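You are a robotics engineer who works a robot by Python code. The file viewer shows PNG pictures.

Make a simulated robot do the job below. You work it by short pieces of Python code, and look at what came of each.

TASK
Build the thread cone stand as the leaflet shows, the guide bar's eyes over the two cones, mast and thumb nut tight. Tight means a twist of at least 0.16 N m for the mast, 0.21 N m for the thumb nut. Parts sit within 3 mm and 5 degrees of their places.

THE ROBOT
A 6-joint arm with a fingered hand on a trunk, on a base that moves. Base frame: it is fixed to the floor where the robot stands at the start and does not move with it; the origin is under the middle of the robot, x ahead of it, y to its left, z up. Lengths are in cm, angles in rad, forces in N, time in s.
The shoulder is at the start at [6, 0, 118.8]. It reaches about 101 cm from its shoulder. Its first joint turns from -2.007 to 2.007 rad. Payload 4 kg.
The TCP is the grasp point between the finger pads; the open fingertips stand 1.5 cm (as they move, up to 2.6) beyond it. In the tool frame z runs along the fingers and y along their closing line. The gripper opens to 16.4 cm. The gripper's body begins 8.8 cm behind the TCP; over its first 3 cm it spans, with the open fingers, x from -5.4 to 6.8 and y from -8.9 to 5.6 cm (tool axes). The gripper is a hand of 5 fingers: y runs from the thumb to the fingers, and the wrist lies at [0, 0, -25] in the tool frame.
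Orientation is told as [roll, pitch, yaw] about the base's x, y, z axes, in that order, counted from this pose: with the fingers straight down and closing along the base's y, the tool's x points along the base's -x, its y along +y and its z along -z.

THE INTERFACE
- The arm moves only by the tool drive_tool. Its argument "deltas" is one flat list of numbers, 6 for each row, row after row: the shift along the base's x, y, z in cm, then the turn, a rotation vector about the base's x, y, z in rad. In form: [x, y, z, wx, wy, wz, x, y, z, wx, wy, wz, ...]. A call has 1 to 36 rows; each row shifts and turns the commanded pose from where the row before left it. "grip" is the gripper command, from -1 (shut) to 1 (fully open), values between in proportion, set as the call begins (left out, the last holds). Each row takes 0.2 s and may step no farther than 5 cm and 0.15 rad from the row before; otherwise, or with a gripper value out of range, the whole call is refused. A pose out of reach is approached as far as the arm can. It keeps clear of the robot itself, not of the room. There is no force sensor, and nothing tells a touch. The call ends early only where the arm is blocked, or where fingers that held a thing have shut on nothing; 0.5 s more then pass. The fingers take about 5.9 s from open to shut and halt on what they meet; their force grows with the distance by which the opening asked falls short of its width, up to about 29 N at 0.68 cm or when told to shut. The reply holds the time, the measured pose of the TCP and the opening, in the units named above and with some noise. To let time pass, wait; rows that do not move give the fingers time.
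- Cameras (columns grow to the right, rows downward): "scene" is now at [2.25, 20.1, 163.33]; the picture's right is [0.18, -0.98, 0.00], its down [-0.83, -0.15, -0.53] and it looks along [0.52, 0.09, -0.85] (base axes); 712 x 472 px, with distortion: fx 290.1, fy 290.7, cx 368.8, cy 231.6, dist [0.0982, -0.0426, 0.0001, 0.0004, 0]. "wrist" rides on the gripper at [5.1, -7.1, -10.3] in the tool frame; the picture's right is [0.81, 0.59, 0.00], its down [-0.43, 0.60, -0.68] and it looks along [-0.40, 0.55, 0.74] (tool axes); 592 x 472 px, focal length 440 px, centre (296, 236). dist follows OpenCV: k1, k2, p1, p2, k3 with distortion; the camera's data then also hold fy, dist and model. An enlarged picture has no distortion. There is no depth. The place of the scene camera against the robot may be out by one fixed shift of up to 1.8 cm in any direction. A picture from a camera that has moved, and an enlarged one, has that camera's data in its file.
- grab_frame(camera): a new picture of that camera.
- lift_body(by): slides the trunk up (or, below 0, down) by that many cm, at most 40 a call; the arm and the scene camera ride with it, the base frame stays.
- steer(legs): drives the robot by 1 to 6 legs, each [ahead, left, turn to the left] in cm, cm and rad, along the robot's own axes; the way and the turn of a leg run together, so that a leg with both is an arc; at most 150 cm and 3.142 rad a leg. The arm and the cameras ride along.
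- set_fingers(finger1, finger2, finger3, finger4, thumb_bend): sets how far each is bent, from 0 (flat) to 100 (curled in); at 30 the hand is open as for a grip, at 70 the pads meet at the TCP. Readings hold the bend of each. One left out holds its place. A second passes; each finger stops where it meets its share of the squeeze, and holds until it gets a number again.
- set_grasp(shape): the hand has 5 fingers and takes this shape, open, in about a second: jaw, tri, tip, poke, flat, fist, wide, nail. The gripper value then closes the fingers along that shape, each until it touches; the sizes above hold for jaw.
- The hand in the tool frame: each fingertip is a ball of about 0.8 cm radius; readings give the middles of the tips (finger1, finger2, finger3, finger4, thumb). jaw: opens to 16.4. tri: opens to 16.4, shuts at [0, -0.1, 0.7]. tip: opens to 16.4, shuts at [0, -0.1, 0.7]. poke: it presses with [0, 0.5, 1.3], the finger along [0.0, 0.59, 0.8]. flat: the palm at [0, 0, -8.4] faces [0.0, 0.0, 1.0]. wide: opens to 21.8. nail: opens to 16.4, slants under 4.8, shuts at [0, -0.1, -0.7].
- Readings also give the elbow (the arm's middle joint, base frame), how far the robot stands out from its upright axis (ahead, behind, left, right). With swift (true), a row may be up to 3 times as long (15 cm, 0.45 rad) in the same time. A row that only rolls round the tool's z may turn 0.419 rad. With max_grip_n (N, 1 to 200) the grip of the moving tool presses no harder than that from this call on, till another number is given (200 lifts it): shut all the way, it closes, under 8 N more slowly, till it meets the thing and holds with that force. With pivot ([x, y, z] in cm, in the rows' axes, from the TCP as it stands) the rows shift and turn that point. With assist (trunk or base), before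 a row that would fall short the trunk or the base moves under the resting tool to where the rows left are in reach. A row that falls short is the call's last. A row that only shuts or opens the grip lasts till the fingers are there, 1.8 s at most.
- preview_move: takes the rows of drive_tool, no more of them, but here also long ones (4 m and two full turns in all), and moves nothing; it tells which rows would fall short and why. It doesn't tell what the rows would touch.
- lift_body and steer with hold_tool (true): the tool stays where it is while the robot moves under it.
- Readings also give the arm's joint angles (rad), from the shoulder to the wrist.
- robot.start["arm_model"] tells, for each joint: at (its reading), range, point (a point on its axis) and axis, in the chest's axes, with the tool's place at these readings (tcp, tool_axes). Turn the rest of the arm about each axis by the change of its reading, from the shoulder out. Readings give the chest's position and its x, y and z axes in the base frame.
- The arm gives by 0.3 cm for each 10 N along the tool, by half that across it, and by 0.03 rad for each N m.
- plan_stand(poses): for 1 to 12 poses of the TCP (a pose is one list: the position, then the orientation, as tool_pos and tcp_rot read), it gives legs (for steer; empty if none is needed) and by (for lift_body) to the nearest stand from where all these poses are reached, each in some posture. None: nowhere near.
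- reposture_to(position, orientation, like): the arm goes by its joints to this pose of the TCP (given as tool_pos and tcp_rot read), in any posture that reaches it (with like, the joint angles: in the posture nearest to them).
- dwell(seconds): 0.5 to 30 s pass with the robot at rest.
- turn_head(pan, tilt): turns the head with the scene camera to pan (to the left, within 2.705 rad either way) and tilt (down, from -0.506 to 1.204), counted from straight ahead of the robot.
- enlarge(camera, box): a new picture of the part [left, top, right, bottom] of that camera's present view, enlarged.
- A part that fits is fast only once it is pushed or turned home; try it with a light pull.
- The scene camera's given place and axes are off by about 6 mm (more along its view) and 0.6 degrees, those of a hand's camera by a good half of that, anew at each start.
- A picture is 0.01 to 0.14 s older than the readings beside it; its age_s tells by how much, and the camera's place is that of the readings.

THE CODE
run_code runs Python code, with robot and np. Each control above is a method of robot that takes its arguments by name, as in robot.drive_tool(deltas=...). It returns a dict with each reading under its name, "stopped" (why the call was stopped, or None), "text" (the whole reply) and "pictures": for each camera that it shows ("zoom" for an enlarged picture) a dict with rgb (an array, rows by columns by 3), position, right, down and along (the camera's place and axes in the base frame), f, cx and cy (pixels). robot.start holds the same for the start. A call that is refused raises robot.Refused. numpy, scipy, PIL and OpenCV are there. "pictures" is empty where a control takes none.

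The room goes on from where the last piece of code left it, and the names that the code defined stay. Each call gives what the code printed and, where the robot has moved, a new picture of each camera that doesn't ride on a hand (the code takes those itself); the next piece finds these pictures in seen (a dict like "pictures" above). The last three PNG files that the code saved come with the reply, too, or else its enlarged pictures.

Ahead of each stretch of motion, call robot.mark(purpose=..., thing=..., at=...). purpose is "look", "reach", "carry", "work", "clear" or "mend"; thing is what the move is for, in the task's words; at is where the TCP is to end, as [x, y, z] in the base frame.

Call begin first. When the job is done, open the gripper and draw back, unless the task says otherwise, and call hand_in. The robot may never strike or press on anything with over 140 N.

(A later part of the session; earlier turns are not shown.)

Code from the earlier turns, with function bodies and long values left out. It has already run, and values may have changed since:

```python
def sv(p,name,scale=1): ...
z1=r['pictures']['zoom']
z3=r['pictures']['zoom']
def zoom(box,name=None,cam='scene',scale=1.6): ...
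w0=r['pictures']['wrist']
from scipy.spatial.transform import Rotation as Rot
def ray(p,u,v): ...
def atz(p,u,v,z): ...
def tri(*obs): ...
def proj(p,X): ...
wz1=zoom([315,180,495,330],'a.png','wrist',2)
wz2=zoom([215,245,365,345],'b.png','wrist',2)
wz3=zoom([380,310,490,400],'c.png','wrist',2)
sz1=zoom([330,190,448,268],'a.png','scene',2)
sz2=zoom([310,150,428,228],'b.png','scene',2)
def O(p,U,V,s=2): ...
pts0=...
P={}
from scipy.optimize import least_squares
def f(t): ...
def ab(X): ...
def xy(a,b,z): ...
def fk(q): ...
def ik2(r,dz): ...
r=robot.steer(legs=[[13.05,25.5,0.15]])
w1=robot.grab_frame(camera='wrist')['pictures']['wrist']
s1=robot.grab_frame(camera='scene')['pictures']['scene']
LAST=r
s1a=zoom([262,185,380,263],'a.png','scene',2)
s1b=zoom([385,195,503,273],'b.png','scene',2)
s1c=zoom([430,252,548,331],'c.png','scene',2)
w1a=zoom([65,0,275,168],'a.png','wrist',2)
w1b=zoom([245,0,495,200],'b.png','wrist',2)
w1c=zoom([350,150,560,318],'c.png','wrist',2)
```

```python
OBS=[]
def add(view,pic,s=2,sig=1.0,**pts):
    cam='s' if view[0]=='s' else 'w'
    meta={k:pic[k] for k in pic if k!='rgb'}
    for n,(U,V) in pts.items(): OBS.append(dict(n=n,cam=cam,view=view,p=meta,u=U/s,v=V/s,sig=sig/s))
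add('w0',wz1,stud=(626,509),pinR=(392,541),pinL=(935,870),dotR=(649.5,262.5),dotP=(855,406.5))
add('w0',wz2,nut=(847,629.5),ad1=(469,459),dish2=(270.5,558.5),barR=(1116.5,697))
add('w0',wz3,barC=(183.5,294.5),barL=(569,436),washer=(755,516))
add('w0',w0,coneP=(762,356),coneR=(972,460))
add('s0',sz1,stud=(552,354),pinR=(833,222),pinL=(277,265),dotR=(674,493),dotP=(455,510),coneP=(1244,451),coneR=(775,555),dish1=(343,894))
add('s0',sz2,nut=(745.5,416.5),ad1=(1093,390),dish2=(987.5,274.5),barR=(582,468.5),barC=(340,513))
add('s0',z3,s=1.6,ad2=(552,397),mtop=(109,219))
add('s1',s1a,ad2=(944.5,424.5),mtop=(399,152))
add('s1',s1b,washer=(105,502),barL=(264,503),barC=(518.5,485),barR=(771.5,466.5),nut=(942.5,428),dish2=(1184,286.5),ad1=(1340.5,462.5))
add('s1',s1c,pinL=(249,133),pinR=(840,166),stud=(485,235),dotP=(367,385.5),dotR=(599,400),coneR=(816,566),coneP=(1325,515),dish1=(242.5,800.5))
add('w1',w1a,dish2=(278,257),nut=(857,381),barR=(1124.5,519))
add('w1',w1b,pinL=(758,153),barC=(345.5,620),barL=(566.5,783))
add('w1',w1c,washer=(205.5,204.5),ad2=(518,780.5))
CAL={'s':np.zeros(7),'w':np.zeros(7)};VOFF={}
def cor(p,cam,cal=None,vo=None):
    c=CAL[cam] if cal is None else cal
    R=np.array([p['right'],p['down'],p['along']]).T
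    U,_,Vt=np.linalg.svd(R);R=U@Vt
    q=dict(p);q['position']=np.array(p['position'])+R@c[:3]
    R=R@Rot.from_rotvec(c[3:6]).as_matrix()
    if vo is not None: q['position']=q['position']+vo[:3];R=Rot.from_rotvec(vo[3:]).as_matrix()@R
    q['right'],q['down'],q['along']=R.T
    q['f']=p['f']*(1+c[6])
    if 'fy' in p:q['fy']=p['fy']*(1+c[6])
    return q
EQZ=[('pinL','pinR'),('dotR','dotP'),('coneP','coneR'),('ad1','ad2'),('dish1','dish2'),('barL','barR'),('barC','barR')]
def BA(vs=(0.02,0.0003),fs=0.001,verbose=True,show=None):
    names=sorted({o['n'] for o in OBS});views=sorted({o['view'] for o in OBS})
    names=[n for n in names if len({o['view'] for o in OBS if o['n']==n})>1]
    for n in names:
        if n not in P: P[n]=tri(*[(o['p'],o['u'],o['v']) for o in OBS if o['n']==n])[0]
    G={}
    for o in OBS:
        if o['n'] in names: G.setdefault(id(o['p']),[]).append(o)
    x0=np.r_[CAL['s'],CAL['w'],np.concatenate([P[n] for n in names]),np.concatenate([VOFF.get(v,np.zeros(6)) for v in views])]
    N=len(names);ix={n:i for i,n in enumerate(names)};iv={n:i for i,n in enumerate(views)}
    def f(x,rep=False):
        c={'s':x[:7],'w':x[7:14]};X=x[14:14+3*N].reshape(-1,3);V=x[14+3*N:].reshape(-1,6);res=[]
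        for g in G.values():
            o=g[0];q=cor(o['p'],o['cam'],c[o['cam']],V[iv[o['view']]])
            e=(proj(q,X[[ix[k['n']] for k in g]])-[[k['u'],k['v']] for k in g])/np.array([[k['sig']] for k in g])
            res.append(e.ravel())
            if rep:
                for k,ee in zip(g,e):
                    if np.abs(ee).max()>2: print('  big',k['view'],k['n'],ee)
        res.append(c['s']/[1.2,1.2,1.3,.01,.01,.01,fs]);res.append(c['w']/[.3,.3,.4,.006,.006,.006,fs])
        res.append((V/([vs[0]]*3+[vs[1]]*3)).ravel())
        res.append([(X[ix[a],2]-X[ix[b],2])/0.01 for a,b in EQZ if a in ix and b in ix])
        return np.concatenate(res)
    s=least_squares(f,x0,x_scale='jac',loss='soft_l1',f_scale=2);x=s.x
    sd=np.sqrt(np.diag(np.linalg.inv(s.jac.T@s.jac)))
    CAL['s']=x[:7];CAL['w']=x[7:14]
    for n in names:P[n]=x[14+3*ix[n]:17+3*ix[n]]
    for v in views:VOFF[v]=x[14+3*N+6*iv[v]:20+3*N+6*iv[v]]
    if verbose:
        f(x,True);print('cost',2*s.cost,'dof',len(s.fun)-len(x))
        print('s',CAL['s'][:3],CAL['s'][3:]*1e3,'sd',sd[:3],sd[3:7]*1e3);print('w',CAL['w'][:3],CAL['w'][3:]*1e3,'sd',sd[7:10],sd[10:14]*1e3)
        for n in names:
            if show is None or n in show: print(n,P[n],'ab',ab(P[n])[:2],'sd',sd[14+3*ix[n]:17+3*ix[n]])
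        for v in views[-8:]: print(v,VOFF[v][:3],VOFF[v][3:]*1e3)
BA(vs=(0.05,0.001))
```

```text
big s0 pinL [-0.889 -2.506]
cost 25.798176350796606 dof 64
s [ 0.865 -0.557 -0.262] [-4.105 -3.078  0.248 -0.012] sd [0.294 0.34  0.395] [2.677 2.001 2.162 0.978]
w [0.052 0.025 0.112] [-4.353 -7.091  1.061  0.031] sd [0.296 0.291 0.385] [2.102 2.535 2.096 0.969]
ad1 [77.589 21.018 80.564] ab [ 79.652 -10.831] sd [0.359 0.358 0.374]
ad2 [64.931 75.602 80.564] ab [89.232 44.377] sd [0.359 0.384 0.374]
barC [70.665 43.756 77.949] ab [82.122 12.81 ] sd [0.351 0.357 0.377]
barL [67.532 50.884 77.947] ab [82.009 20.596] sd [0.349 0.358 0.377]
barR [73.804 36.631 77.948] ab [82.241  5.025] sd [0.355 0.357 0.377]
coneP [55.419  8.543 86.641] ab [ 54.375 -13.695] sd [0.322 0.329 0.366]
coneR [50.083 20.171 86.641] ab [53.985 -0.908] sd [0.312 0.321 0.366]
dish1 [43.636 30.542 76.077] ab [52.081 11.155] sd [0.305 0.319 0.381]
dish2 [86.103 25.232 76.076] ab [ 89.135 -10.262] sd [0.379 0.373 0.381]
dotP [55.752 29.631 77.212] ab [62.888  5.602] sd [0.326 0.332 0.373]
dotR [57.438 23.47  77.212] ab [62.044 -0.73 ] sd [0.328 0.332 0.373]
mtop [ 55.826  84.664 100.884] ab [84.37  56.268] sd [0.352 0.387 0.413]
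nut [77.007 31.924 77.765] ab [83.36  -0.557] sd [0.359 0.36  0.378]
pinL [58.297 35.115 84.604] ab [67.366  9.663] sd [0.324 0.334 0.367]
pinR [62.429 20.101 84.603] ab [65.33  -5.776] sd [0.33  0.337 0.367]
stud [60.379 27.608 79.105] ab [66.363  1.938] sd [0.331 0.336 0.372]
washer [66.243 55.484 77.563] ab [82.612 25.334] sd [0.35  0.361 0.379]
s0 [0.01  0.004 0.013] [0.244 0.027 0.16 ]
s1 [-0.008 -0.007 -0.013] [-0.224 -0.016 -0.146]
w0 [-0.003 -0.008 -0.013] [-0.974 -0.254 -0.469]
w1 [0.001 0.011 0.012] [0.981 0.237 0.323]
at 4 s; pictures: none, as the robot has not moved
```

```python
def C(p,view): return cor(p,view[0],vo=VOFF.get(view))
def sil(p,U,V,c,s=2):
    o,d=ray(p,U/s,V/s);t=np.dot(np.array(c[:2])-o[:2],d[:2])/np.dot(d[:2],d[:2]);X=o+t*d
    return np.array([np.linalg.norm(X[:2]-c[:2]),X[2]])
def zatr(p,U,V,c,r,s=2,near=True):
    o,d=ray(p,U/s,V/s);a=d[:2]@d[:2];e=o[:2]-c[:2];b=e@d[:2];D=b*b-a*(e@e-r*r)
    t=(-b+(-1 if near else 1)*np.sqrt(max(D,0)))/a;return round((o+t*d)[2],3)
p=C(s1a,'s1');m=P['mtop']
print('mast head top',sil(p,415,202,m),'r',sil(p,385,270,m),sil(p,485,255,m),'head bottom',zatr(p,462,356,m,1.4))
print('rod',sil(p,485,475,m),sil(p,526,465,m),'stud',sil(p,395,180,m),sil(p,419,175,m))
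print('foot',sil(p,522,640,m),sil(p,604,622,m),'foot bottom',zatr(p,578,687,m,1.4),'foot top',zatr(p,566,653,m,1.4))
p=C(wz1,'w0');m=P['stud']
print('stud r',sil(p,601,485,m),sil(p,638,478,m),'boss',sil(p,550,455,m),sil(p,675,445,m),'boss top',zatr(p,606,417,m,1.25),'boss bot',zatr(p,604,399,m,1.25),'stud base',zatr(p,612,449,m,.4), 'tip r',np.linalg.norm(atz(p,641.5/2,507/2,m[2])-m))
m=P['pinR'];print('pin r',sil(p,347,400,m),sil(p,387,395,m),'base',zatr(p,343,254,m,.4),'tip r',np.linalg.norm(atz(p,404/2,540/2,m[2])-m),'taper start',sil(p,388,519,m))
p=C(wz2,'w0');m=P['ad1']
for uv in [(363,295),(592,280),(367,370),(580,370),(378,455),(566,450),(394,459),(544,459)]: print('ad',sil(p,*uv,m))
print('ad bottom',zatr(p,480,176,m,2.0),'hole',sil(p,443,459,m),sil(p,495,459,m))
m=P['dish2'];print('dish r',sil(p,83,582,m),sil(p,453,585,m),'rim',zatr(p,275,478,m,3.75),zatr(p,265,706,m,3.75,near=False),'bottom',zatr(p,278,436,m,3.75),'hole',sil(p,247,558,m),sil(p,294,559,m))
m=P['nut'];print('nut r',sil(p,775,625,m),sil(p,917,622,m),'bottom',zatr(p,843,544,m,1.4),'hole',sil(p,830,630,m),sil(p,864,629,m))
p=C(wz3,'w0');m=P['washer'];print('washer r',sil(p,686,522,m),sil(p,823,505,m),'bottom',zatr(p,742,459,m,1.1),'hole',sil(p,735,518,m),sil(p,776,513,m))
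m=P['barC'];print('bar hole',sil(p,160,297,m),sil(p,208,292,m),'corners',ab(atz(p,680/2,425/2,m[2])),ab(atz(p,590/2,490/2,m[2])),sil(p,671,387,atz(p,680/2,425/2,m[2])))
p=C(sz1,'s0');m=P['coneR']
for uv in [(649,755),(847,755),(693,575),(849,585),(727,555),(823,555)]: print('cone',sil(p,*uv,m))
print('cone bottom',zatr(p,742,843,m,2.85))
for k in ['tabFR','tabNR','tray1','tray2']:
    (pa,u,v),(pb,u2,v2)=pts0[k];print(k,ab(tri((C(pa,'w0'),u,v),(C(pb,'s0'),u2,v2))[0]))
print('leafTL',ab(tri((C(z1,'s0'),38/1.6,192/1.6),(C(s1a,'s1'),45,373))[0]),'leafTR',ab(tri((C(z1,'s0'),972/1.6,47/1.6),(C(s1b,'s1'),519/2,531/2))[0]))
# rail upper edge (wall)
def plane(p,uv1,uv2):
    o,d1=ray(p,uv1[0]/2,uv1[1]/2);_,d2=ray(p,uv2[0]/2,uv2[1]/2);n=np.cross(d1,d2);return o,n/np.linalg.norm(n)
o,n=plane(C(w1,'w1'),(140,250),(955,728))
for pp,uv in [(s1a,(520,210)),(s1a,(1400,163)),(s1b,(100,32))]:
    o2,d=ray(C(pp,'s1'),uv[0]/2,uv[1]/2);print('wall',ab(o2+d*((o-o2)@n)/(d@n)))
```

```text
mast head top [ 0.025 98.887] r [ 1.296 96.696] [ 1.228 96.08 ] head bottom 94.065
rod [ 0.634 86.729] [ 0.528 86.581] stud [ 0.314 99.92 ] [ 0.283 99.838]
foot [ 1.223 78.051] [ 1.259 77.569] foot bottom 76.693 foot top 78.729
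stud r [ 0.376 78.306] [ 0.385 78.352] boss [ 1.247 77.158] [ 1.284 77.712] boss top 77.631 boss bot 77.106 stud base 77.751 tip r 0.30916382246476887
pin r [ 0.386 80.853] [ 0.369 80.895] base 77.155 tip r 0.21254627022490327 taper start [ 0.006 84.059]
ad [ 2.033 76.981]
ad [ 2.05  76.357]
ad [ 1.855 78.725]
ad [ 1.868 78.498]
ad [ 1.552 80.606]
ad [ 1.657 80.314]
ad [ 1.276 80.664]
ad [ 1.284 80.515]
ad bottom 75.748 hole [ 0.442 80.589] [ 0.446 80.538]
dish r [ 3.553 77.215] [ 3.616 76.523] rim 77.108 76.896 bottom 76.087 hole [ 0.46  76.119] [ 0.46  76.043]
nut r [ 1.389 77.607] [ 1.358 77.673] bottom 76.78 hole [ 0.329 77.755] [ 0.328 77.764]
washer r [ 1.082 77.443] [ 1.088 77.611] bottom 77.151 hole [ 0.311 77.531] [ 0.338 77.583]
bar hole [ 0.353 77.936] [ 0.375 77.97 ] corners [80.856 21.882 77.949] [83.005 21.971 77.949] [ 0.024 77.255]
cone [ 2.791 75.21 ]
cone [ 2.725 76.86 ]
cone [ 2.056 85.261]
cone [ 1.971 85.824]
cone [ 1.238 86.389]
cone [ 1.191 87.027]
cone bottom 75.879
tabFR [ 94.512 -19.556  75.616]
tabNR [ 45.313 -19.471  75.685]
tray1 [80.47  -2.926 76.367]
tray2 [86.353 -2.862 76.366]
leafTL [ 67.036  61.566 102.343] leafTR [ 66.653  19.639 102.049]
wall [101.684  58.591  76.432]
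wall [91.28  30.478 89.503]
wall [91.164 25.35  89.616]
at 4 s; pictures: none, as the robot has not moved
```

```python
from scipy.interpolate import PchipInterpolator
R0=np.diag([-1.,1,-1])
LOG=[]
def wpose():
    p=robot.grab_frame(camera='wrist')['pictures']['wrist'];R=np.array([p['right'],p['down'],p['along']]).T
    U,_,Vt=np.linalg.svd(R);return np.array(p['position']),U@Vt,p
def log(r):
    global LAST,WP
    LAST=r;c,R,WP=wpose()
    Rt=Rot.from_euler('xyz',r['tcp_rot']).as_matrix()@R0
    LOG.append(dict(t=np.array(r['tool_pos']),Rt=Rt,c=c,Rc=R,r={k:r[k] for k in r if k not in('pictures','text')}))
def handeye():
    t=np.mean([l['Rc'].T@(l['t']-l['c']) for l in LOG],0)
    Rm=Rot.from_matrix([l['Rc'].T@l['Rt'] for l in LOG]).mean().as_matrix();return t,Rm
def tool(l=None):
    l=l or LOG[-1];t,Rm=HE;return l['c']+l['Rc']@t,l['Rc']@Rm
def rpy(R): return Rot.from_matrix(R@R0).as_euler('xyz')
R_=np.array([w0['right'],w0['down'],w0['along']]).T;U,_,Vt=np.linalg.svd(R_)
LOG.append(dict(t=np.array(robot.start['tool_pos']),Rt=Rot.from_euler('xyz',robot.start['tcp_rot']).as_matrix()@R0,c=np.array(w0['position']),Rc=U@Vt,r=robot.start))
log(LAST);HE=handeye();print(-HE[1].T@HE[0],HE[1])
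f3open=zoom([240,320,358,414],None,'wrist')
def show():
    t,R=tool();r=LAST
    print('t',r['clock'],'tool',t,'rpy',np.round(rpy(R),4).tolist(),'| read',r['tool_pos'],r['tcp_rot'],'w',r['grip_width'],'stop',r['stopped'])
    print('   cmd',CMD,'q',r['joint angles'],'trunk',r['trunk travel left (down, up)'])
t,R=tool();CMD=np.r_[t,rpy(R)[2]]
def gv(w): return float(np.clip(w/8.2-1,-1,1))
def plan(wps,v=3.5,w=0.12,nmin=2):
    W=np.array([CMD]+[np.array(p,float) for p in wps])
    d=np.maximum(np.linalg.norm(np.diff(W[:,:3],axis=0),axis=1)/v,np.abs(np.diff(W[:,3]))/w)+1e-6
    s=np.r_[0,np.cumsum(d)];F=PchipInterpolator(s,W);D=F(np.linspace(0,s[-1],600))
    d=np.maximum(np.linalg.norm(np.diff(D[:,:3],axis=0),axis=1)/v,np.abs(np.diff(D[:,3]))/w)+1e-9;S=np.r_[0,np.cumsum(d)]
    n=max(nmin,int(np.ceil(S[-1]+(2 if S[-1]>2 else 1))))
    sp=np.minimum(1,np.minimum(np.arange(n)+.7,np.arange(n)[::-1]+.7)/2.7);u=np.r_[0,np.cumsum(sp)];u=u/u[-1]*S[-1]
    Q=np.array([np.interp(u,S,D[:,i]) for i in range(4)]).T;dq=np.diff(Q,axis=0)
    return np.c_[dq[:,:3],np.zeros((n,2)),dq[:,3]],Q
def go(*wps,width=None,v=3.5,w=0.12,nmin=2,quiet=False,**kw):
    global CMD
    rows,Q=plan(wps,v,w,nmin)
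    if width is not None: kw['grip']=gv(width)
    for i in range(0,len(rows),36):
        r=robot.drive_tool(deltas=np.round(rows[i:i+36],5).ravel().tolist(),**kw)
        if r['stopped']: print(r['text']);break
    CMD=Q[-1].copy();log(r)
    if not quiet: show()
    return r
def pv(*wps,**kw):
    rows,Q=plan(wps,**kw);print(len(rows),robot.preview_move(deltas=np.round(rows[:36],5).ravel().tolist())['text']);return Q
m=P['mtop']
wps=[[*xy(80,28,114),0.7],[m[0],m[1],106.5,1.3]]
Q=pv(*wps)
robot.mark(purpose='reach',thing='mast',at=[m[0],m[1],96.5])
r=go(*wps,width=5.5);print(r['text'])
w2=WP;sv(w2,'a.png',2)
s2a=zoom([240,110,390,260],'b.png','scene',2)
```

```text
[  5.021  -7.164 -10.266] [[ 0.809  0.588  0.001]
 [-0.432  0.596 -0.677]
 [-0.399  0.547  0.736]]
20 every row is in reach
fingertips at the last pose, as now bent (base frame): [[56.2, 75.7, 105.9], [47.3, 81.5, 105.9], [50.1, 91.7, 105.9], [60.7, 92.0, 105.9], [64.4, 82.2, 105.9]]
t 8.8 tool [ 55.622  84.52  106.678] rpy [0.0039, 0.0048, 1.2979] | read [55.58, 84.66, 106.76] [0.001, 0.005, 1.298] w 5.42 stop None
   cmd [ 55.826  84.664 106.5     1.3  ] q [-0.827, 0.902, 0.0, 1.056, 0.0, 1.185, -1.892] trunk [-77.6, 21.4]
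clock: 8.8
tool_pos: [55.58, 84.66, 106.76]
tcp_rot: [0.001, 0.005, 1.298]
grip_width: 5.42
shape: jaw
bend: [57.0, 57.0, 57.0, 57.0, 57.0]
fingertips: [[3.34, -1.08, 0.75], [2.1, 2.91, 0.64], [-2.14, 2.92, 0.62], [-3.37, -1.09, 0.72], [-0.07, -3.49, 0.73]]
joint angles: [-0.827, 0.902, 0.0, 1.056, 0.0, 1.185, -1.892]
elbow: [34.17, 52.06, 143.84]
joints allow a turn about the tool's z of: [4.887, -1.047]
trunk travel left (down, up): [-77.6, 21.4]
robot x, y, heading: [10.96, 26.19, 0.15]
stands out: [60.2, 34.2, 58.0, 31.0]
chest position: [11.1, 26.66, 124.81]
chest axes: [[0.9887, 0.1502, -0.0015], [-0.1502, 0.9886, -0.0028], [0.001, 0.003, 1.0]]
head pan, tilt: [0.178, 1.007]
at 9 s; pictures: scene, a.png, b.png
```

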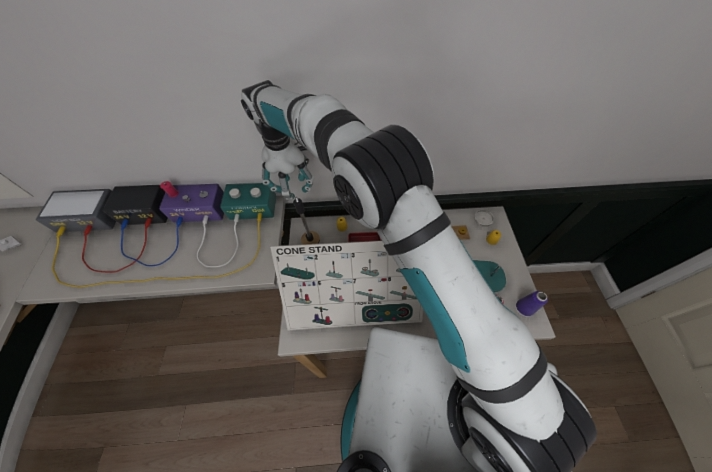

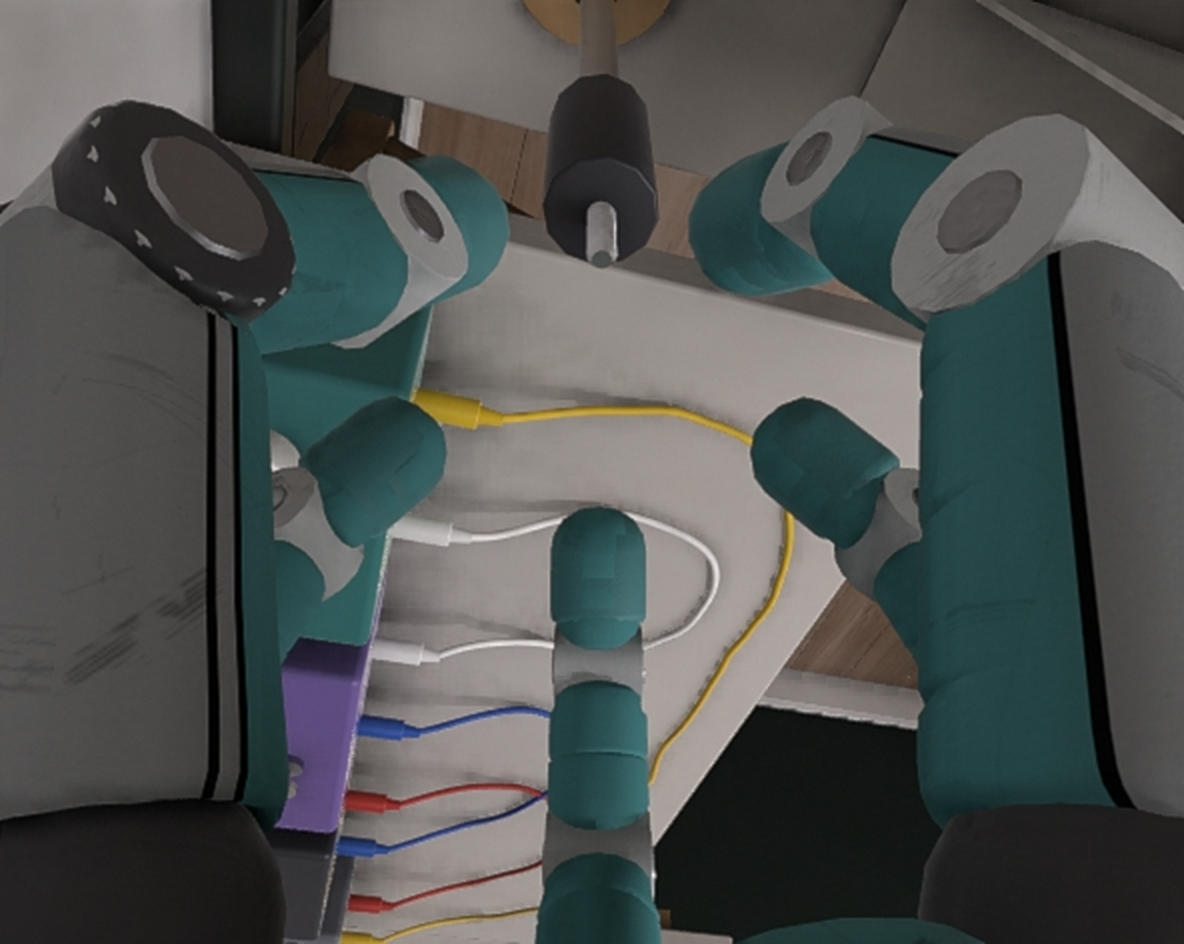

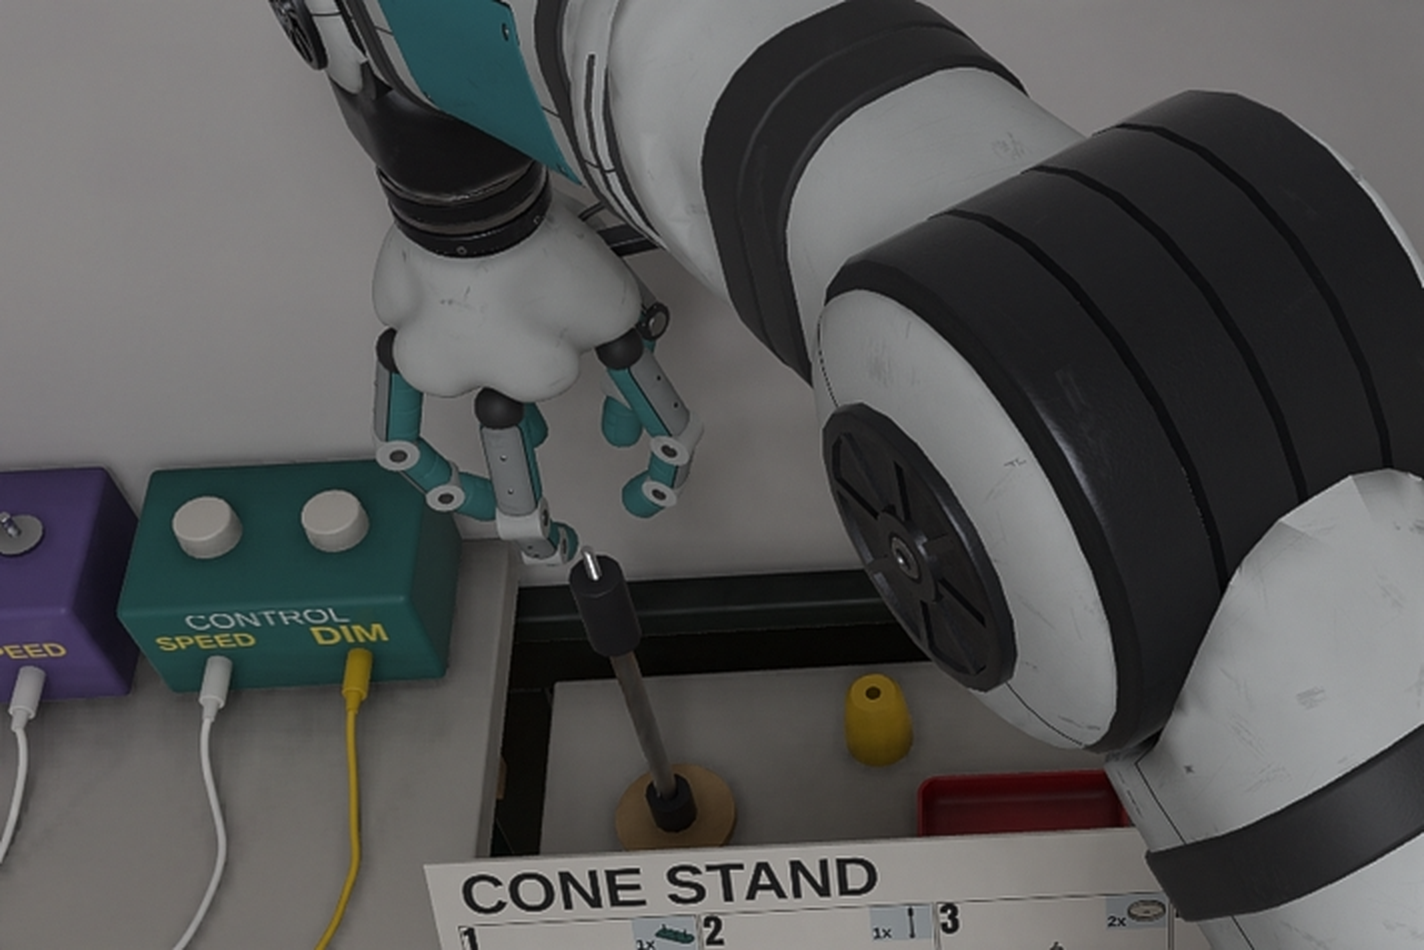

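```python
w2a=zoom([160,0,380,176],'a.png','wrist',2)
w2b=zoom([140,70,460,326],'b.png','wrist',2)
s2b=zoom([262,175,380,253],'c.png','scene',2)
for l in LOG: print(l['Rt'].T@(l['c']-l['t']),Rot.from_matrix(HE[1].T@l['Rc'].T@l['Rt']).as_rotvec()*1e3)
t,R=tool();print(proj(cor(w2b,'w'),t+np.array(LAST['fingertips'])@R.T)*2)
print(s2b['position'],s1a['position'],s2b['along']*1e3,s1a['along']*1e3)
```

```text
[  4.951  -7.1   -10.327] [ 0.376 -0.866  1.124]
[  5.091  -7.229 -10.205] [-0.376  0.866 -1.124]
[  5.147  -7.272 -10.162] [ 2.907  0.231 -0.127]
[[883.582 180.581]
 [980.845 588.989]
 [598.547 775.599]
 [228.546 581.712]
 [318.806 190.043]]
[ 10.23  46.82 169.29] [ 10.25  46.5  169.33] [ 504.6  170.4 -846.4] [ 504.5  172.1 -846.1]
at 9 s; pictures: a.png, b.png, c.png
```

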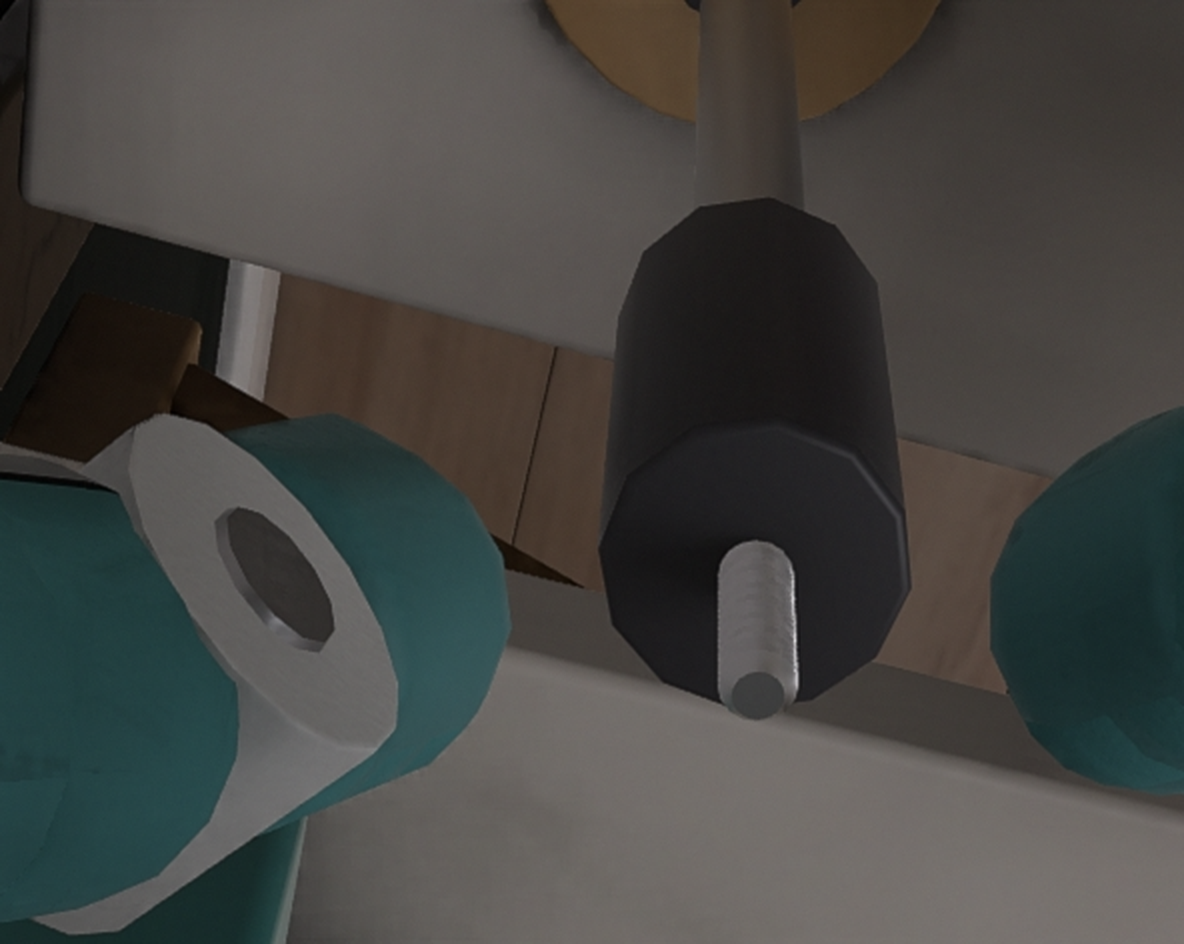

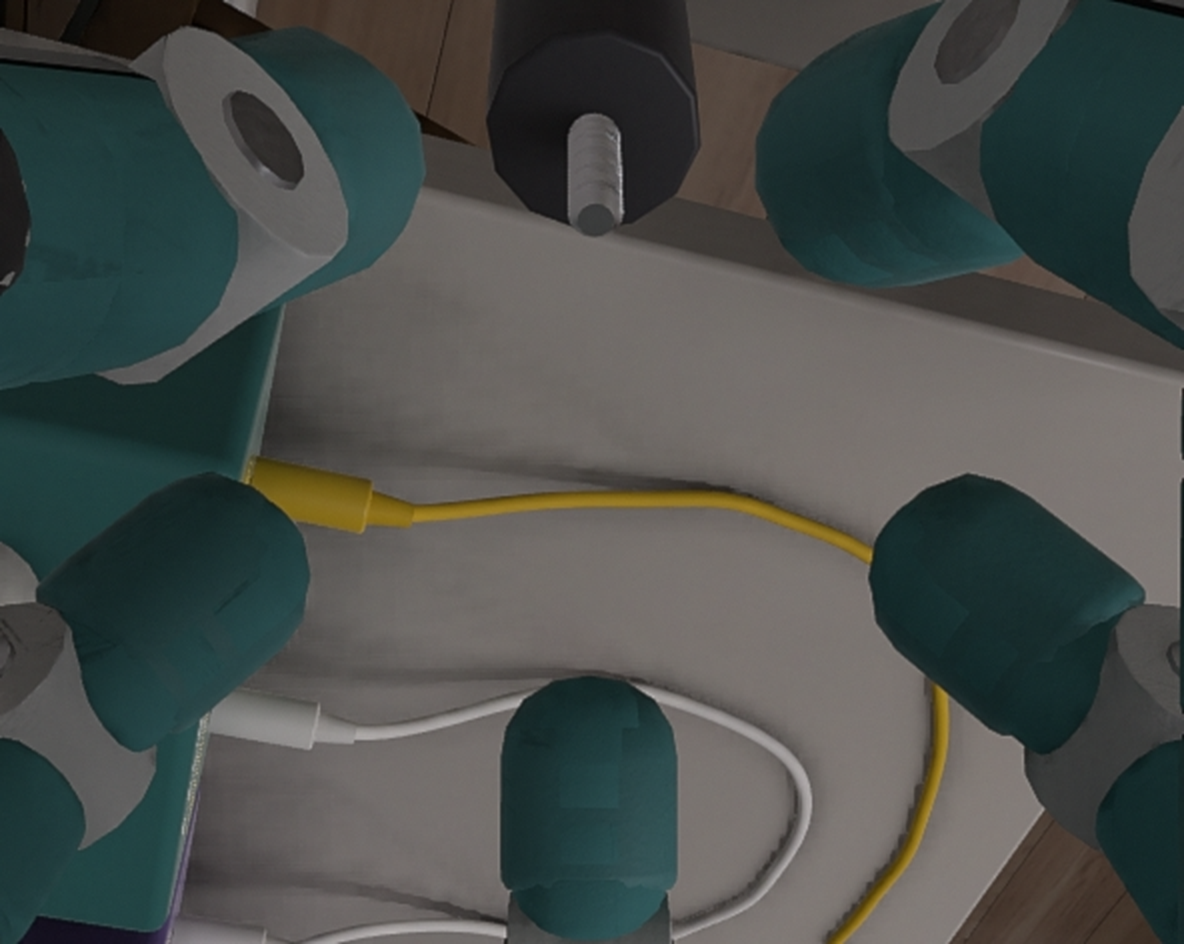

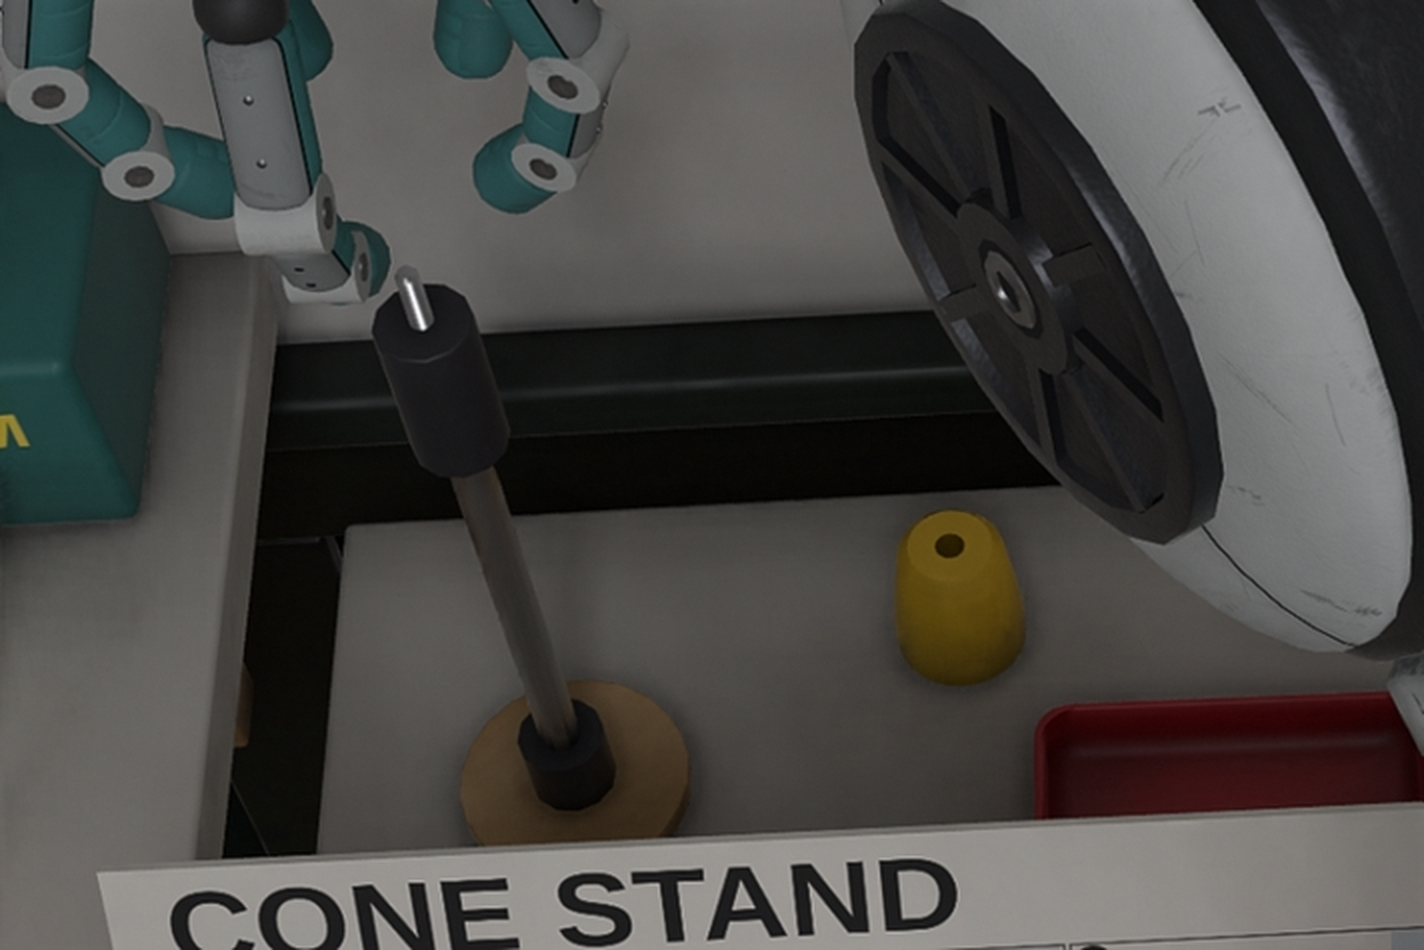

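```python
e_=np.array([np.cos(np.radians(-54)),np.sin(np.radians(-54)),0]);sa=0.6768;ca=np.sqrt(1-sa*sa)
al=-sa*e_+np.array([0,0,ca]);ri=np.array([np.cos(np.radians(36)),np.sin(np.radians(36)),0]);do=np.cross(al,ri)
Rtc=np.array([ri,do,al]).T;ptc=8.74*e_+[0,0,-10.28]
HE=(-Rtc.T@ptc,Rtc.T)
def toolof(p):
    R=np.array([p['right'],p['down'],p['along']]).T;U,_,Vt=np.linalg.svd(R);R=U@Vt
    return np.array(p['position'])+R@HE[0],R@HE[1]
FIX=[]
t,R=toolof(w2b)
for tip,uv,sg in zip(LAST['fingertips'],[(873,167),(968,572),(589,766),(213,571),(303,165)],[7,5,5,5,9]):
    FIX.append(({k:w2b[k] for k in w2b if k!='rgb'},t+R@np.array(tip),np.array(uv)/2,sg/2))
add('w2',w2a,sig=2,mtop=(757.5,695));add('s2',s2b,mtop=(406.5,273),ad2=(949.5,545))
add('w2',w2a,sig=3,tabFL=(21,200));add('s2',s2b,sig=2,tabFL=(345,525));add('s1',s1a,sig=2,tabFL=(341,406))
import inspect
def BA(vs=(0.03,0.0007),fs=0.001,verbose=True,show=None):
    names=sorted({o['n'] for o in OBS});views=list(dict.fromkeys(o['view'] for o in OBS))
    names=[n for n in names if len({o['view'] for o in OBS if o['n']==n})>1]
    for n in names:
        if n not in P: P[n]=tri(*[(cor(o['p'],o['cam']),o['u'],o['v']) for o in OBS if o['n']==n])[0]
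    G={}
    for o in OBS:
        if o['n'] in names: G.setdefault(id(o['p']),[]).append(o)
    x0=np.r_[CAL['s'],CAL['w'],np.concatenate([P[n] for n in names]),np.concatenate([VOFF.get(v,np.zeros(6)) for v in views])]
    N=len(names);ix={n:i for i,n in enumerate(names)};iv={n:i for i,n in enumerate(views)}
    def f(x,rep=False):
        c={'s':x[:7],'w':x[7:14]};X=x[14:14+3*N].reshape(-1,3);V=x[14+3*N:].reshape(-1,6);res=[]
        for g in G.values():
            o=g[0];q=cor(o['p'],o['cam'],c[o['cam']],V[iv[o['view']]])
            e=(proj(q,X[[ix[k['n']] for k in g]])-[[k['u'],k['v']] for k in g])/np.array([[k['sig']] for k in g])
            res.append(e.ravel())
            if rep:
                for k,ee in zip(g,e):
                    if np.abs(ee).max()>2.5: print('  big',k['view'],k['n'],ee)
        for p,Xf,uv,sg in FIX:
            res.append((proj(cor(p,'w',c['w']),Xf)[0]-uv)/sg)
            if rep and np.abs(res[-1]).max()>1.5: print('  fix',res[-1])
        res.append(c['s']/[1.2,1.2,1.3,.01,.01,.01,fs]);res.append(c['w']/[.3,.3,.4,.006,.006,.006,fs])
        res.append((V/([vs[0]]*3+[vs[1]]*3)).ravel())
        res.append([(X[ix[a],2]-X[ix[b],2])/0.01 for a,b in EQZ if a in ix and b in ix])
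        return np.concatenate(res)
    s=least_squares(f,x0,x_scale='jac',loss='soft_l1',f_scale=2,max_nfev=8);x=s.x
    sd=np.sqrt(np.diag(np.linalg.inv(s.jac.T@s.jac)))
    CAL['s']=x[:7];CAL['w']=x[7:14]
    for n in names:P[n]=x[14+3*ix[n]:17+3*ix[n]]
    for v in views:VOFF[v]=x[14+3*N+6*iv[v]:20+3*N+6*iv[v]]
    if verbose:
        f(x,True);print('cost',2*s.cost,'dof',len(s.fun)-len(x))
        print('s',CAL['s'][:3],CAL['s'][3:]*1e3,'sd',sd[:3],sd[3:7]*1e3);print('w',CAL['w'][:3],CAL['w'][3:]*1e3,'sd',sd[7:10],sd[10:14]*1e3)
        for n in names:
            if show is None or n in show: print(n,P[n],'ab',ab(P[n])[:2],'sd',sd[14+3*ix[n]:17+3*ix[n]])
        for v in views[-8:]: print(v,VOFF[v][:3],VOFF[v][3:]*1e3)
BA()
p=C(w2a,'w2');m=P['mtop']
print('head top',sil(p,756,567,m),'r',sil(p,600,550,m),sil(p,911,585,m),'rod',sil(p,700,20,m),sil(p,792,20,m),'head bot',zatr(p,770,198,m,1.27),'stud',sil(p,718,640,m),sil(p,797,640,m),sil(p,731,695,m))
show()
# wall: rail edges in wrist view against scene view
for e1,e2,uvs in [((212,0),(213,125),[(s1a,(520,210)),(s1a,(1400,163))]),((297,0),(294,145),[(s1a,(520,316)),(s1a,(1400,267))])]:
    o,n=plane(C(w2,'w2'),e1,e2)
    for pp,uv in uvs:
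        o2,d=ray(C(pp,'s1'),uv[0]/2,uv[1]/2);print('wall',ab(o2+d*((o-o2)@n)/(d@n)))
```

```text
cost 39.95508416230844 dof 83
s [ 0.959 -0.651 -0.547] [-4.184 -5.559 -0.771  0.256] sd [0.129 0.192 0.145] [2.158 1.264 1.347 0.977]
w [-0.014  0.108  0.133] [-5.632 -5.742 -0.008  0.18 ] sd [0.034 0.033 0.094] [1.513 1.744 1.38  0.966]
ad1 [77.68  21.164 80.613] ab [ 79.793 -10.731] sd [0.094 0.077 0.108]
ad2 [64.933 75.854 80.613] ab [89.332 44.609] sd [0.122 0.084 0.108]
barC [70.721 43.936 77.994] ab [82.244 12.954] sd [0.1   0.076 0.112]
barL [67.572 51.071 77.993] ab [82.12  20.752] sd [0.102 0.076 0.112]
barR [73.873 36.802 77.993] ab [82.372  5.156] sd [0.099 0.075 0.112]
coneP [55.503  8.61  86.69 ] ab [ 54.479 -13.666] sd [0.072 0.071 0.108]
coneR [50.143 20.245 86.69 ] ab [54.068 -0.863] sd [0.071 0.069 0.108]
dish1 [43.654 30.641 76.115] ab [52.137 11.239] sd [0.073 0.071 0.116]
dish2 [86.203 25.414 76.115] ab [ 89.298 -10.133] sd [0.111 0.083 0.116]
dotP [55.806 29.753 77.247] ab [62.985  5.693] sd [0.086 0.07  0.107]
dotR [57.503 23.583 77.248] ab [62.148 -0.652] sd [0.084 0.07  0.107]
mtop [ 55.56   84.675 101.343] ab [84.131 56.381] sd [0.062 0.074 0.144]
nut [77.087 32.095 77.807] ab [83.501 -0.431] sd [0.098 0.077 0.113]
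pinL [58.351 35.242 84.653] ab [67.466  9.759] sd [0.078 0.068 0.102]
pinR [62.504 20.208 84.653] ab [65.441 -5.707] sd [0.074 0.071 0.102]
stud [60.442 27.733 79.146] ab [66.469  2.028] sd [0.084 0.071 0.107]
tabFL [61.891 95.93  76.331] ab [94.342 64.286] sd [0.093 0.143 0.323]
washer [66.274 55.677 77.611] ab [82.716 25.5  ] sd [0.107 0.08  0.119]
w0 [ 0.004 -0.01  -0.014] [-1.205 -0.178 -0.41 ]
s0 [ 0.008 -0.007  0.01 ] [-0.035 -0.01  -0.058]
s1 [-0.006  0.001 -0.011] [-0.085 -0.039 -0.067]
w1 [-0.015  0.022  0.022] [1.442 0.327 0.414]
w2 [-0.008 -0.009 -0.008] [-0.02  -0.117  0.008]
s2 [-0.002  0.004  0.001] [0.13  0.079 0.143]
head top [ 0.006 99.325] r [ 1.242 99.331] [  1.209 100.016] rod [ 0.574 84.602] [ 0.58  84.704] head bot 94.655 stud [  0.293 100.526] [  0.307 100.555] [  0.195 101.35 ]
t 8.8 tool [ 55.754  84.615 106.664] rpy [0.0032, 0.0038, 1.2977] | read [55.58, 84.66, 106.76] [0.001, 0.005, 1.298] w 5.42 stop None
   cmd [ 55.826  84.664 106.5     1.3  ] q [-0.827, 0.902, 0.0, 1.056, 0.0, 1.185, -1.892] trunk [-77.6, 21.4]
wall [97.39  57.641 82.049]
wall [96.874 30.035 82.646]
wall [95.053 57.976 79.654]
wall [95.859 30.024 78.573]
at 9 s; pictures: none, as the robot has not moved
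```

```python
def off(): 
    t,R=tool();return CMD[:3]-t
def intool(X):
    t,R=tool();return R.T@(np.array(X)-t)
m=P['mtop'];tg=np.array([m[0],m[1],97.4])+off()
r=go([*tg,1.3],width=3.7,v=2.5)
w3=WP;sv(w3,'a.png',2)
w3a=zoom([216,0,376,128],'b.png','wrist',2)
print(intool(m),proj(cor(w3,'w'),m)*2)
```

```text
t 10.5 tool [55.491 84.564 97.436] rpy [0.0022, 0.0058, 1.2974] | read [55.46, 84.55, 97.59] [0.001, 0.005, 1.298] w 3.79 stop None
   cmd [55.632 84.723 97.236  1.3  ] q [-0.827, 1.019, 0.0, 1.086, 0.0, 1.04, -1.89] trunk [-77.6, 21.4]
[-0.103 -0.029 -3.908] [[589.89  637.926]]
at 11 s; pictures: scene, a.png, b.png
```

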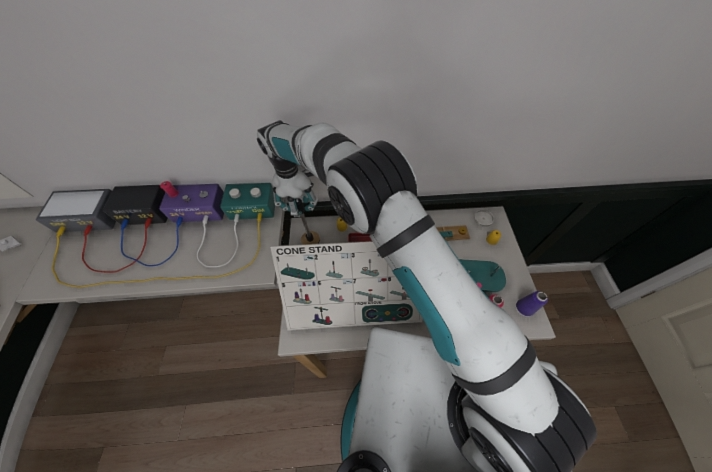

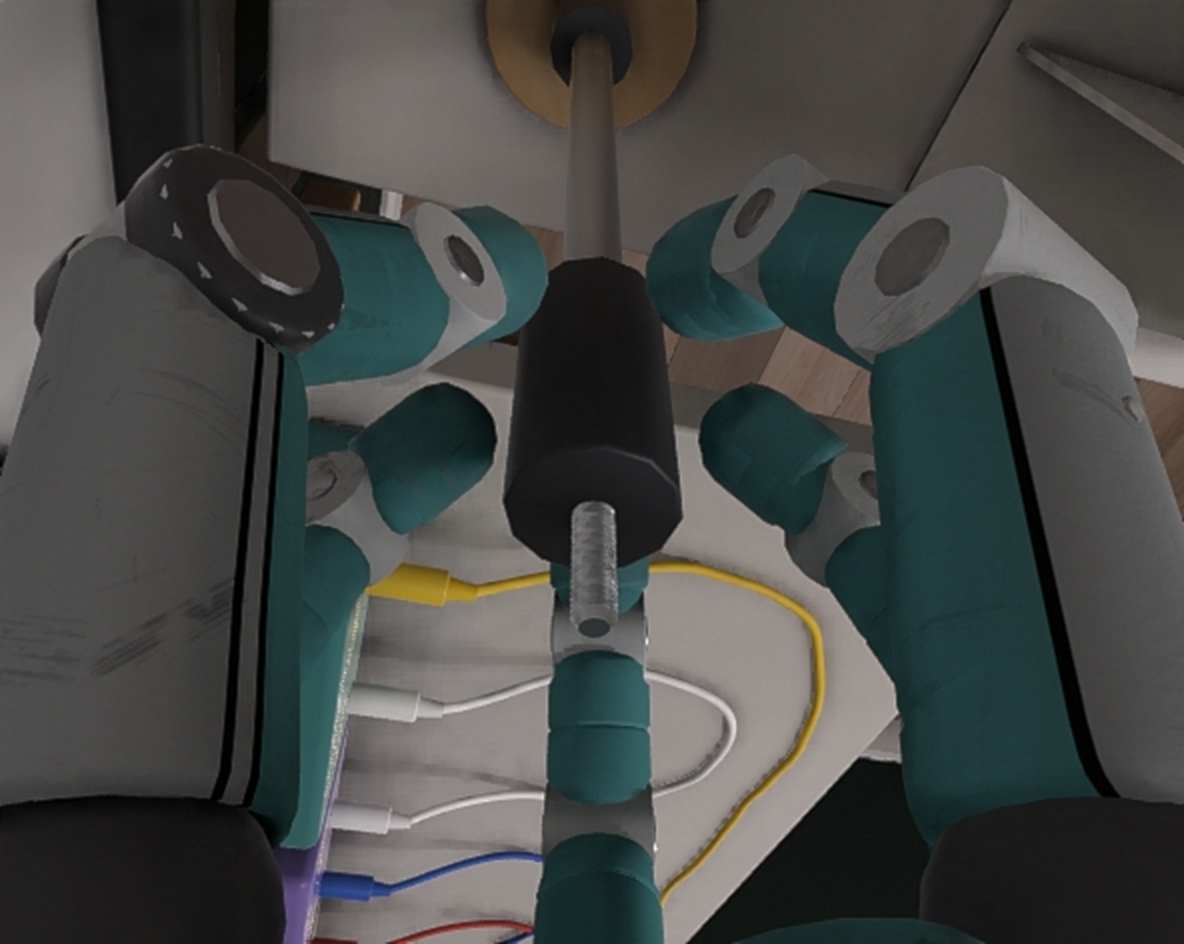

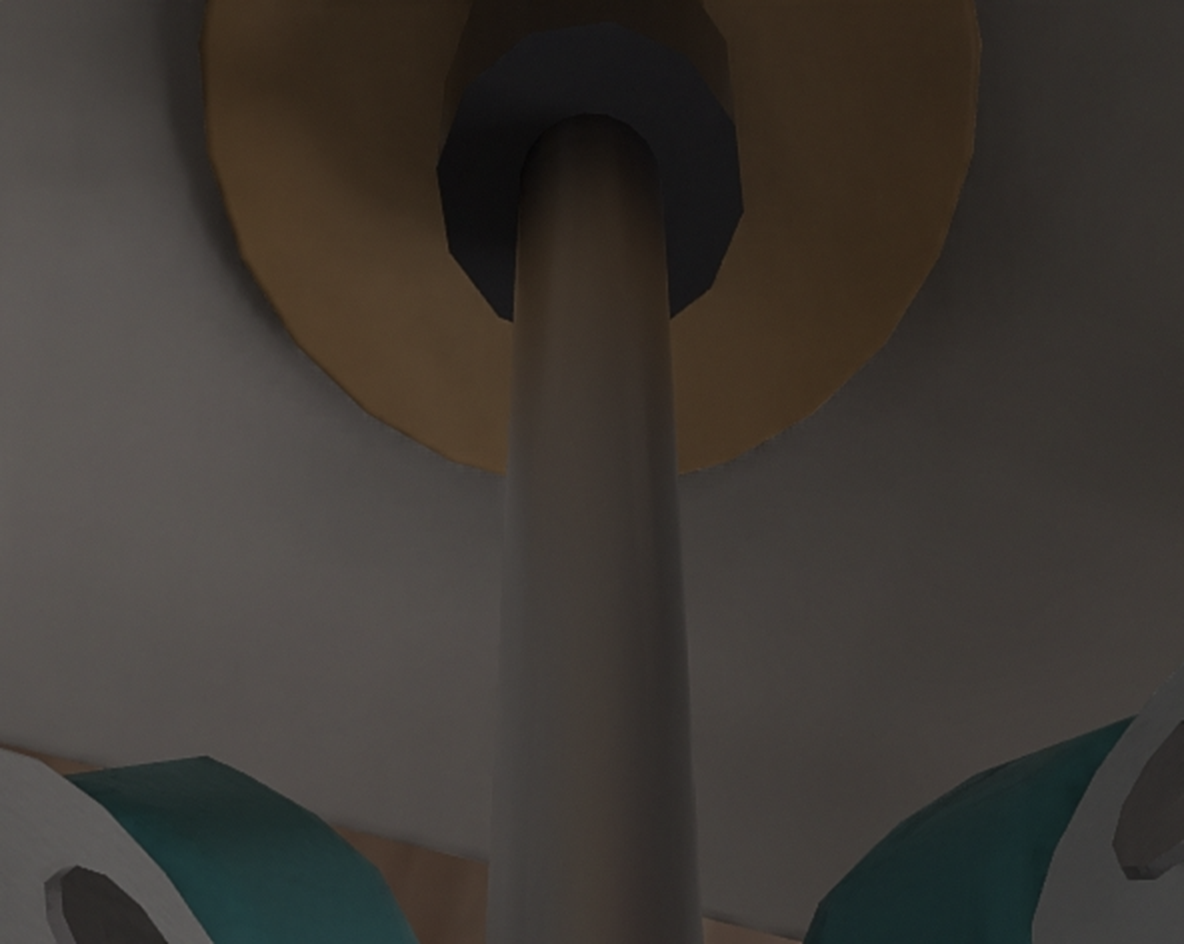

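```python
w3b=zoom([216,200,376,328],'a.png','wrist',2)
add('w3',w3,sig=1,mtop=(594.5,627.5))
BA(vs=(0.05,0.001),show=['mtop','stud'])
p=C(w3a,'w3');m=P['mtop']
print('foot top centre',sil(p,590,186,m),zatr(p,593,113,m,0.58),sil(p,437,167,m),sil(p,744,210,m))
def tcam(p):
    q=cor(p,'w');t,R=toolof(p);q=dict(q);q['position']=R.T@(q['position']-t)
    for k in('right','down','along'):q[k]=R.T@q[k]
    return q
for z in(-3.7,-3.8,-3.9): print(atz(tcam(w3),594.5/2,627.5/2,z))
for z in(18,18.5): print(atz(tcam(w3a),590/2,186/2,z))
for l in LOG: print(l['Rt'].T@(l['c']-l['t'])-ptc,Rot.from_matrix(HE[1].T@l['Rc'].T@l['Rt']).as_rotvec()*1e3)
```

```text
big w3 mtop [-0.897  2.721]
cost 44.609847794128115 dof 85
s [ 0.959 -0.651 -0.546] [-4.185 -5.558 -0.776  0.262] sd [0.145 0.209 0.155] [2.361 1.455 1.493 0.979]
w [-0.015  0.109  0.131] [-5.632 -5.743 -0.008  0.177] sd [0.035 0.033 0.094] [1.549 1.855 1.564 0.971]
mtop [ 55.56   84.671 101.333] ab [84.128 56.378] sd [0.07  0.085 0.125]
stud [60.442 27.733 79.146] ab [66.469  2.028] sd [0.085 0.074 0.118]
w0 [ 0.004 -0.01  -0.014] [-1.208 -0.177 -0.41 ]
s0 [ 0.008 -0.007  0.01 ] [-0.035 -0.009 -0.058]
s1 [-0.007  0.001 -0.011] [-0.086 -0.039 -0.068]
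w1 [-0.015  0.022  0.023] [1.445 0.331 0.421]
w2 [-0.008 -0.01  -0.01 ] [-0.047 -0.126  0.031]
s2 [-0.002  0.004  0.   ] [0.123 0.085 0.143]
w3 [0.01  0.049 0.07 ] [ 0.419  0.119 -0.207]
foot top centre [ 0.002 80.197] 80.314 [ 1.233 80.293] [ 1.201 81.319]
[-0.102  0.062 -3.7  ]
[-0.024 -0.044 -3.8  ]
[ 0.054 -0.151 -3.9  ]
[-0.291  0.086 18.   ]
[-0.385  0.21  18.5  ]
[-0.187 -0.029 -0.047] [-0.284  0.099  0.963]
[-0.047 -0.158  0.075] [-1.038  1.83  -1.286]
[ 0.01  -0.201  0.118] [ 2.246  1.195 -0.29 ]
[-0.027 -0.035  0.158] [ 1.213 -0.776 -0.566]
at 11 s; pictures: a.png
```

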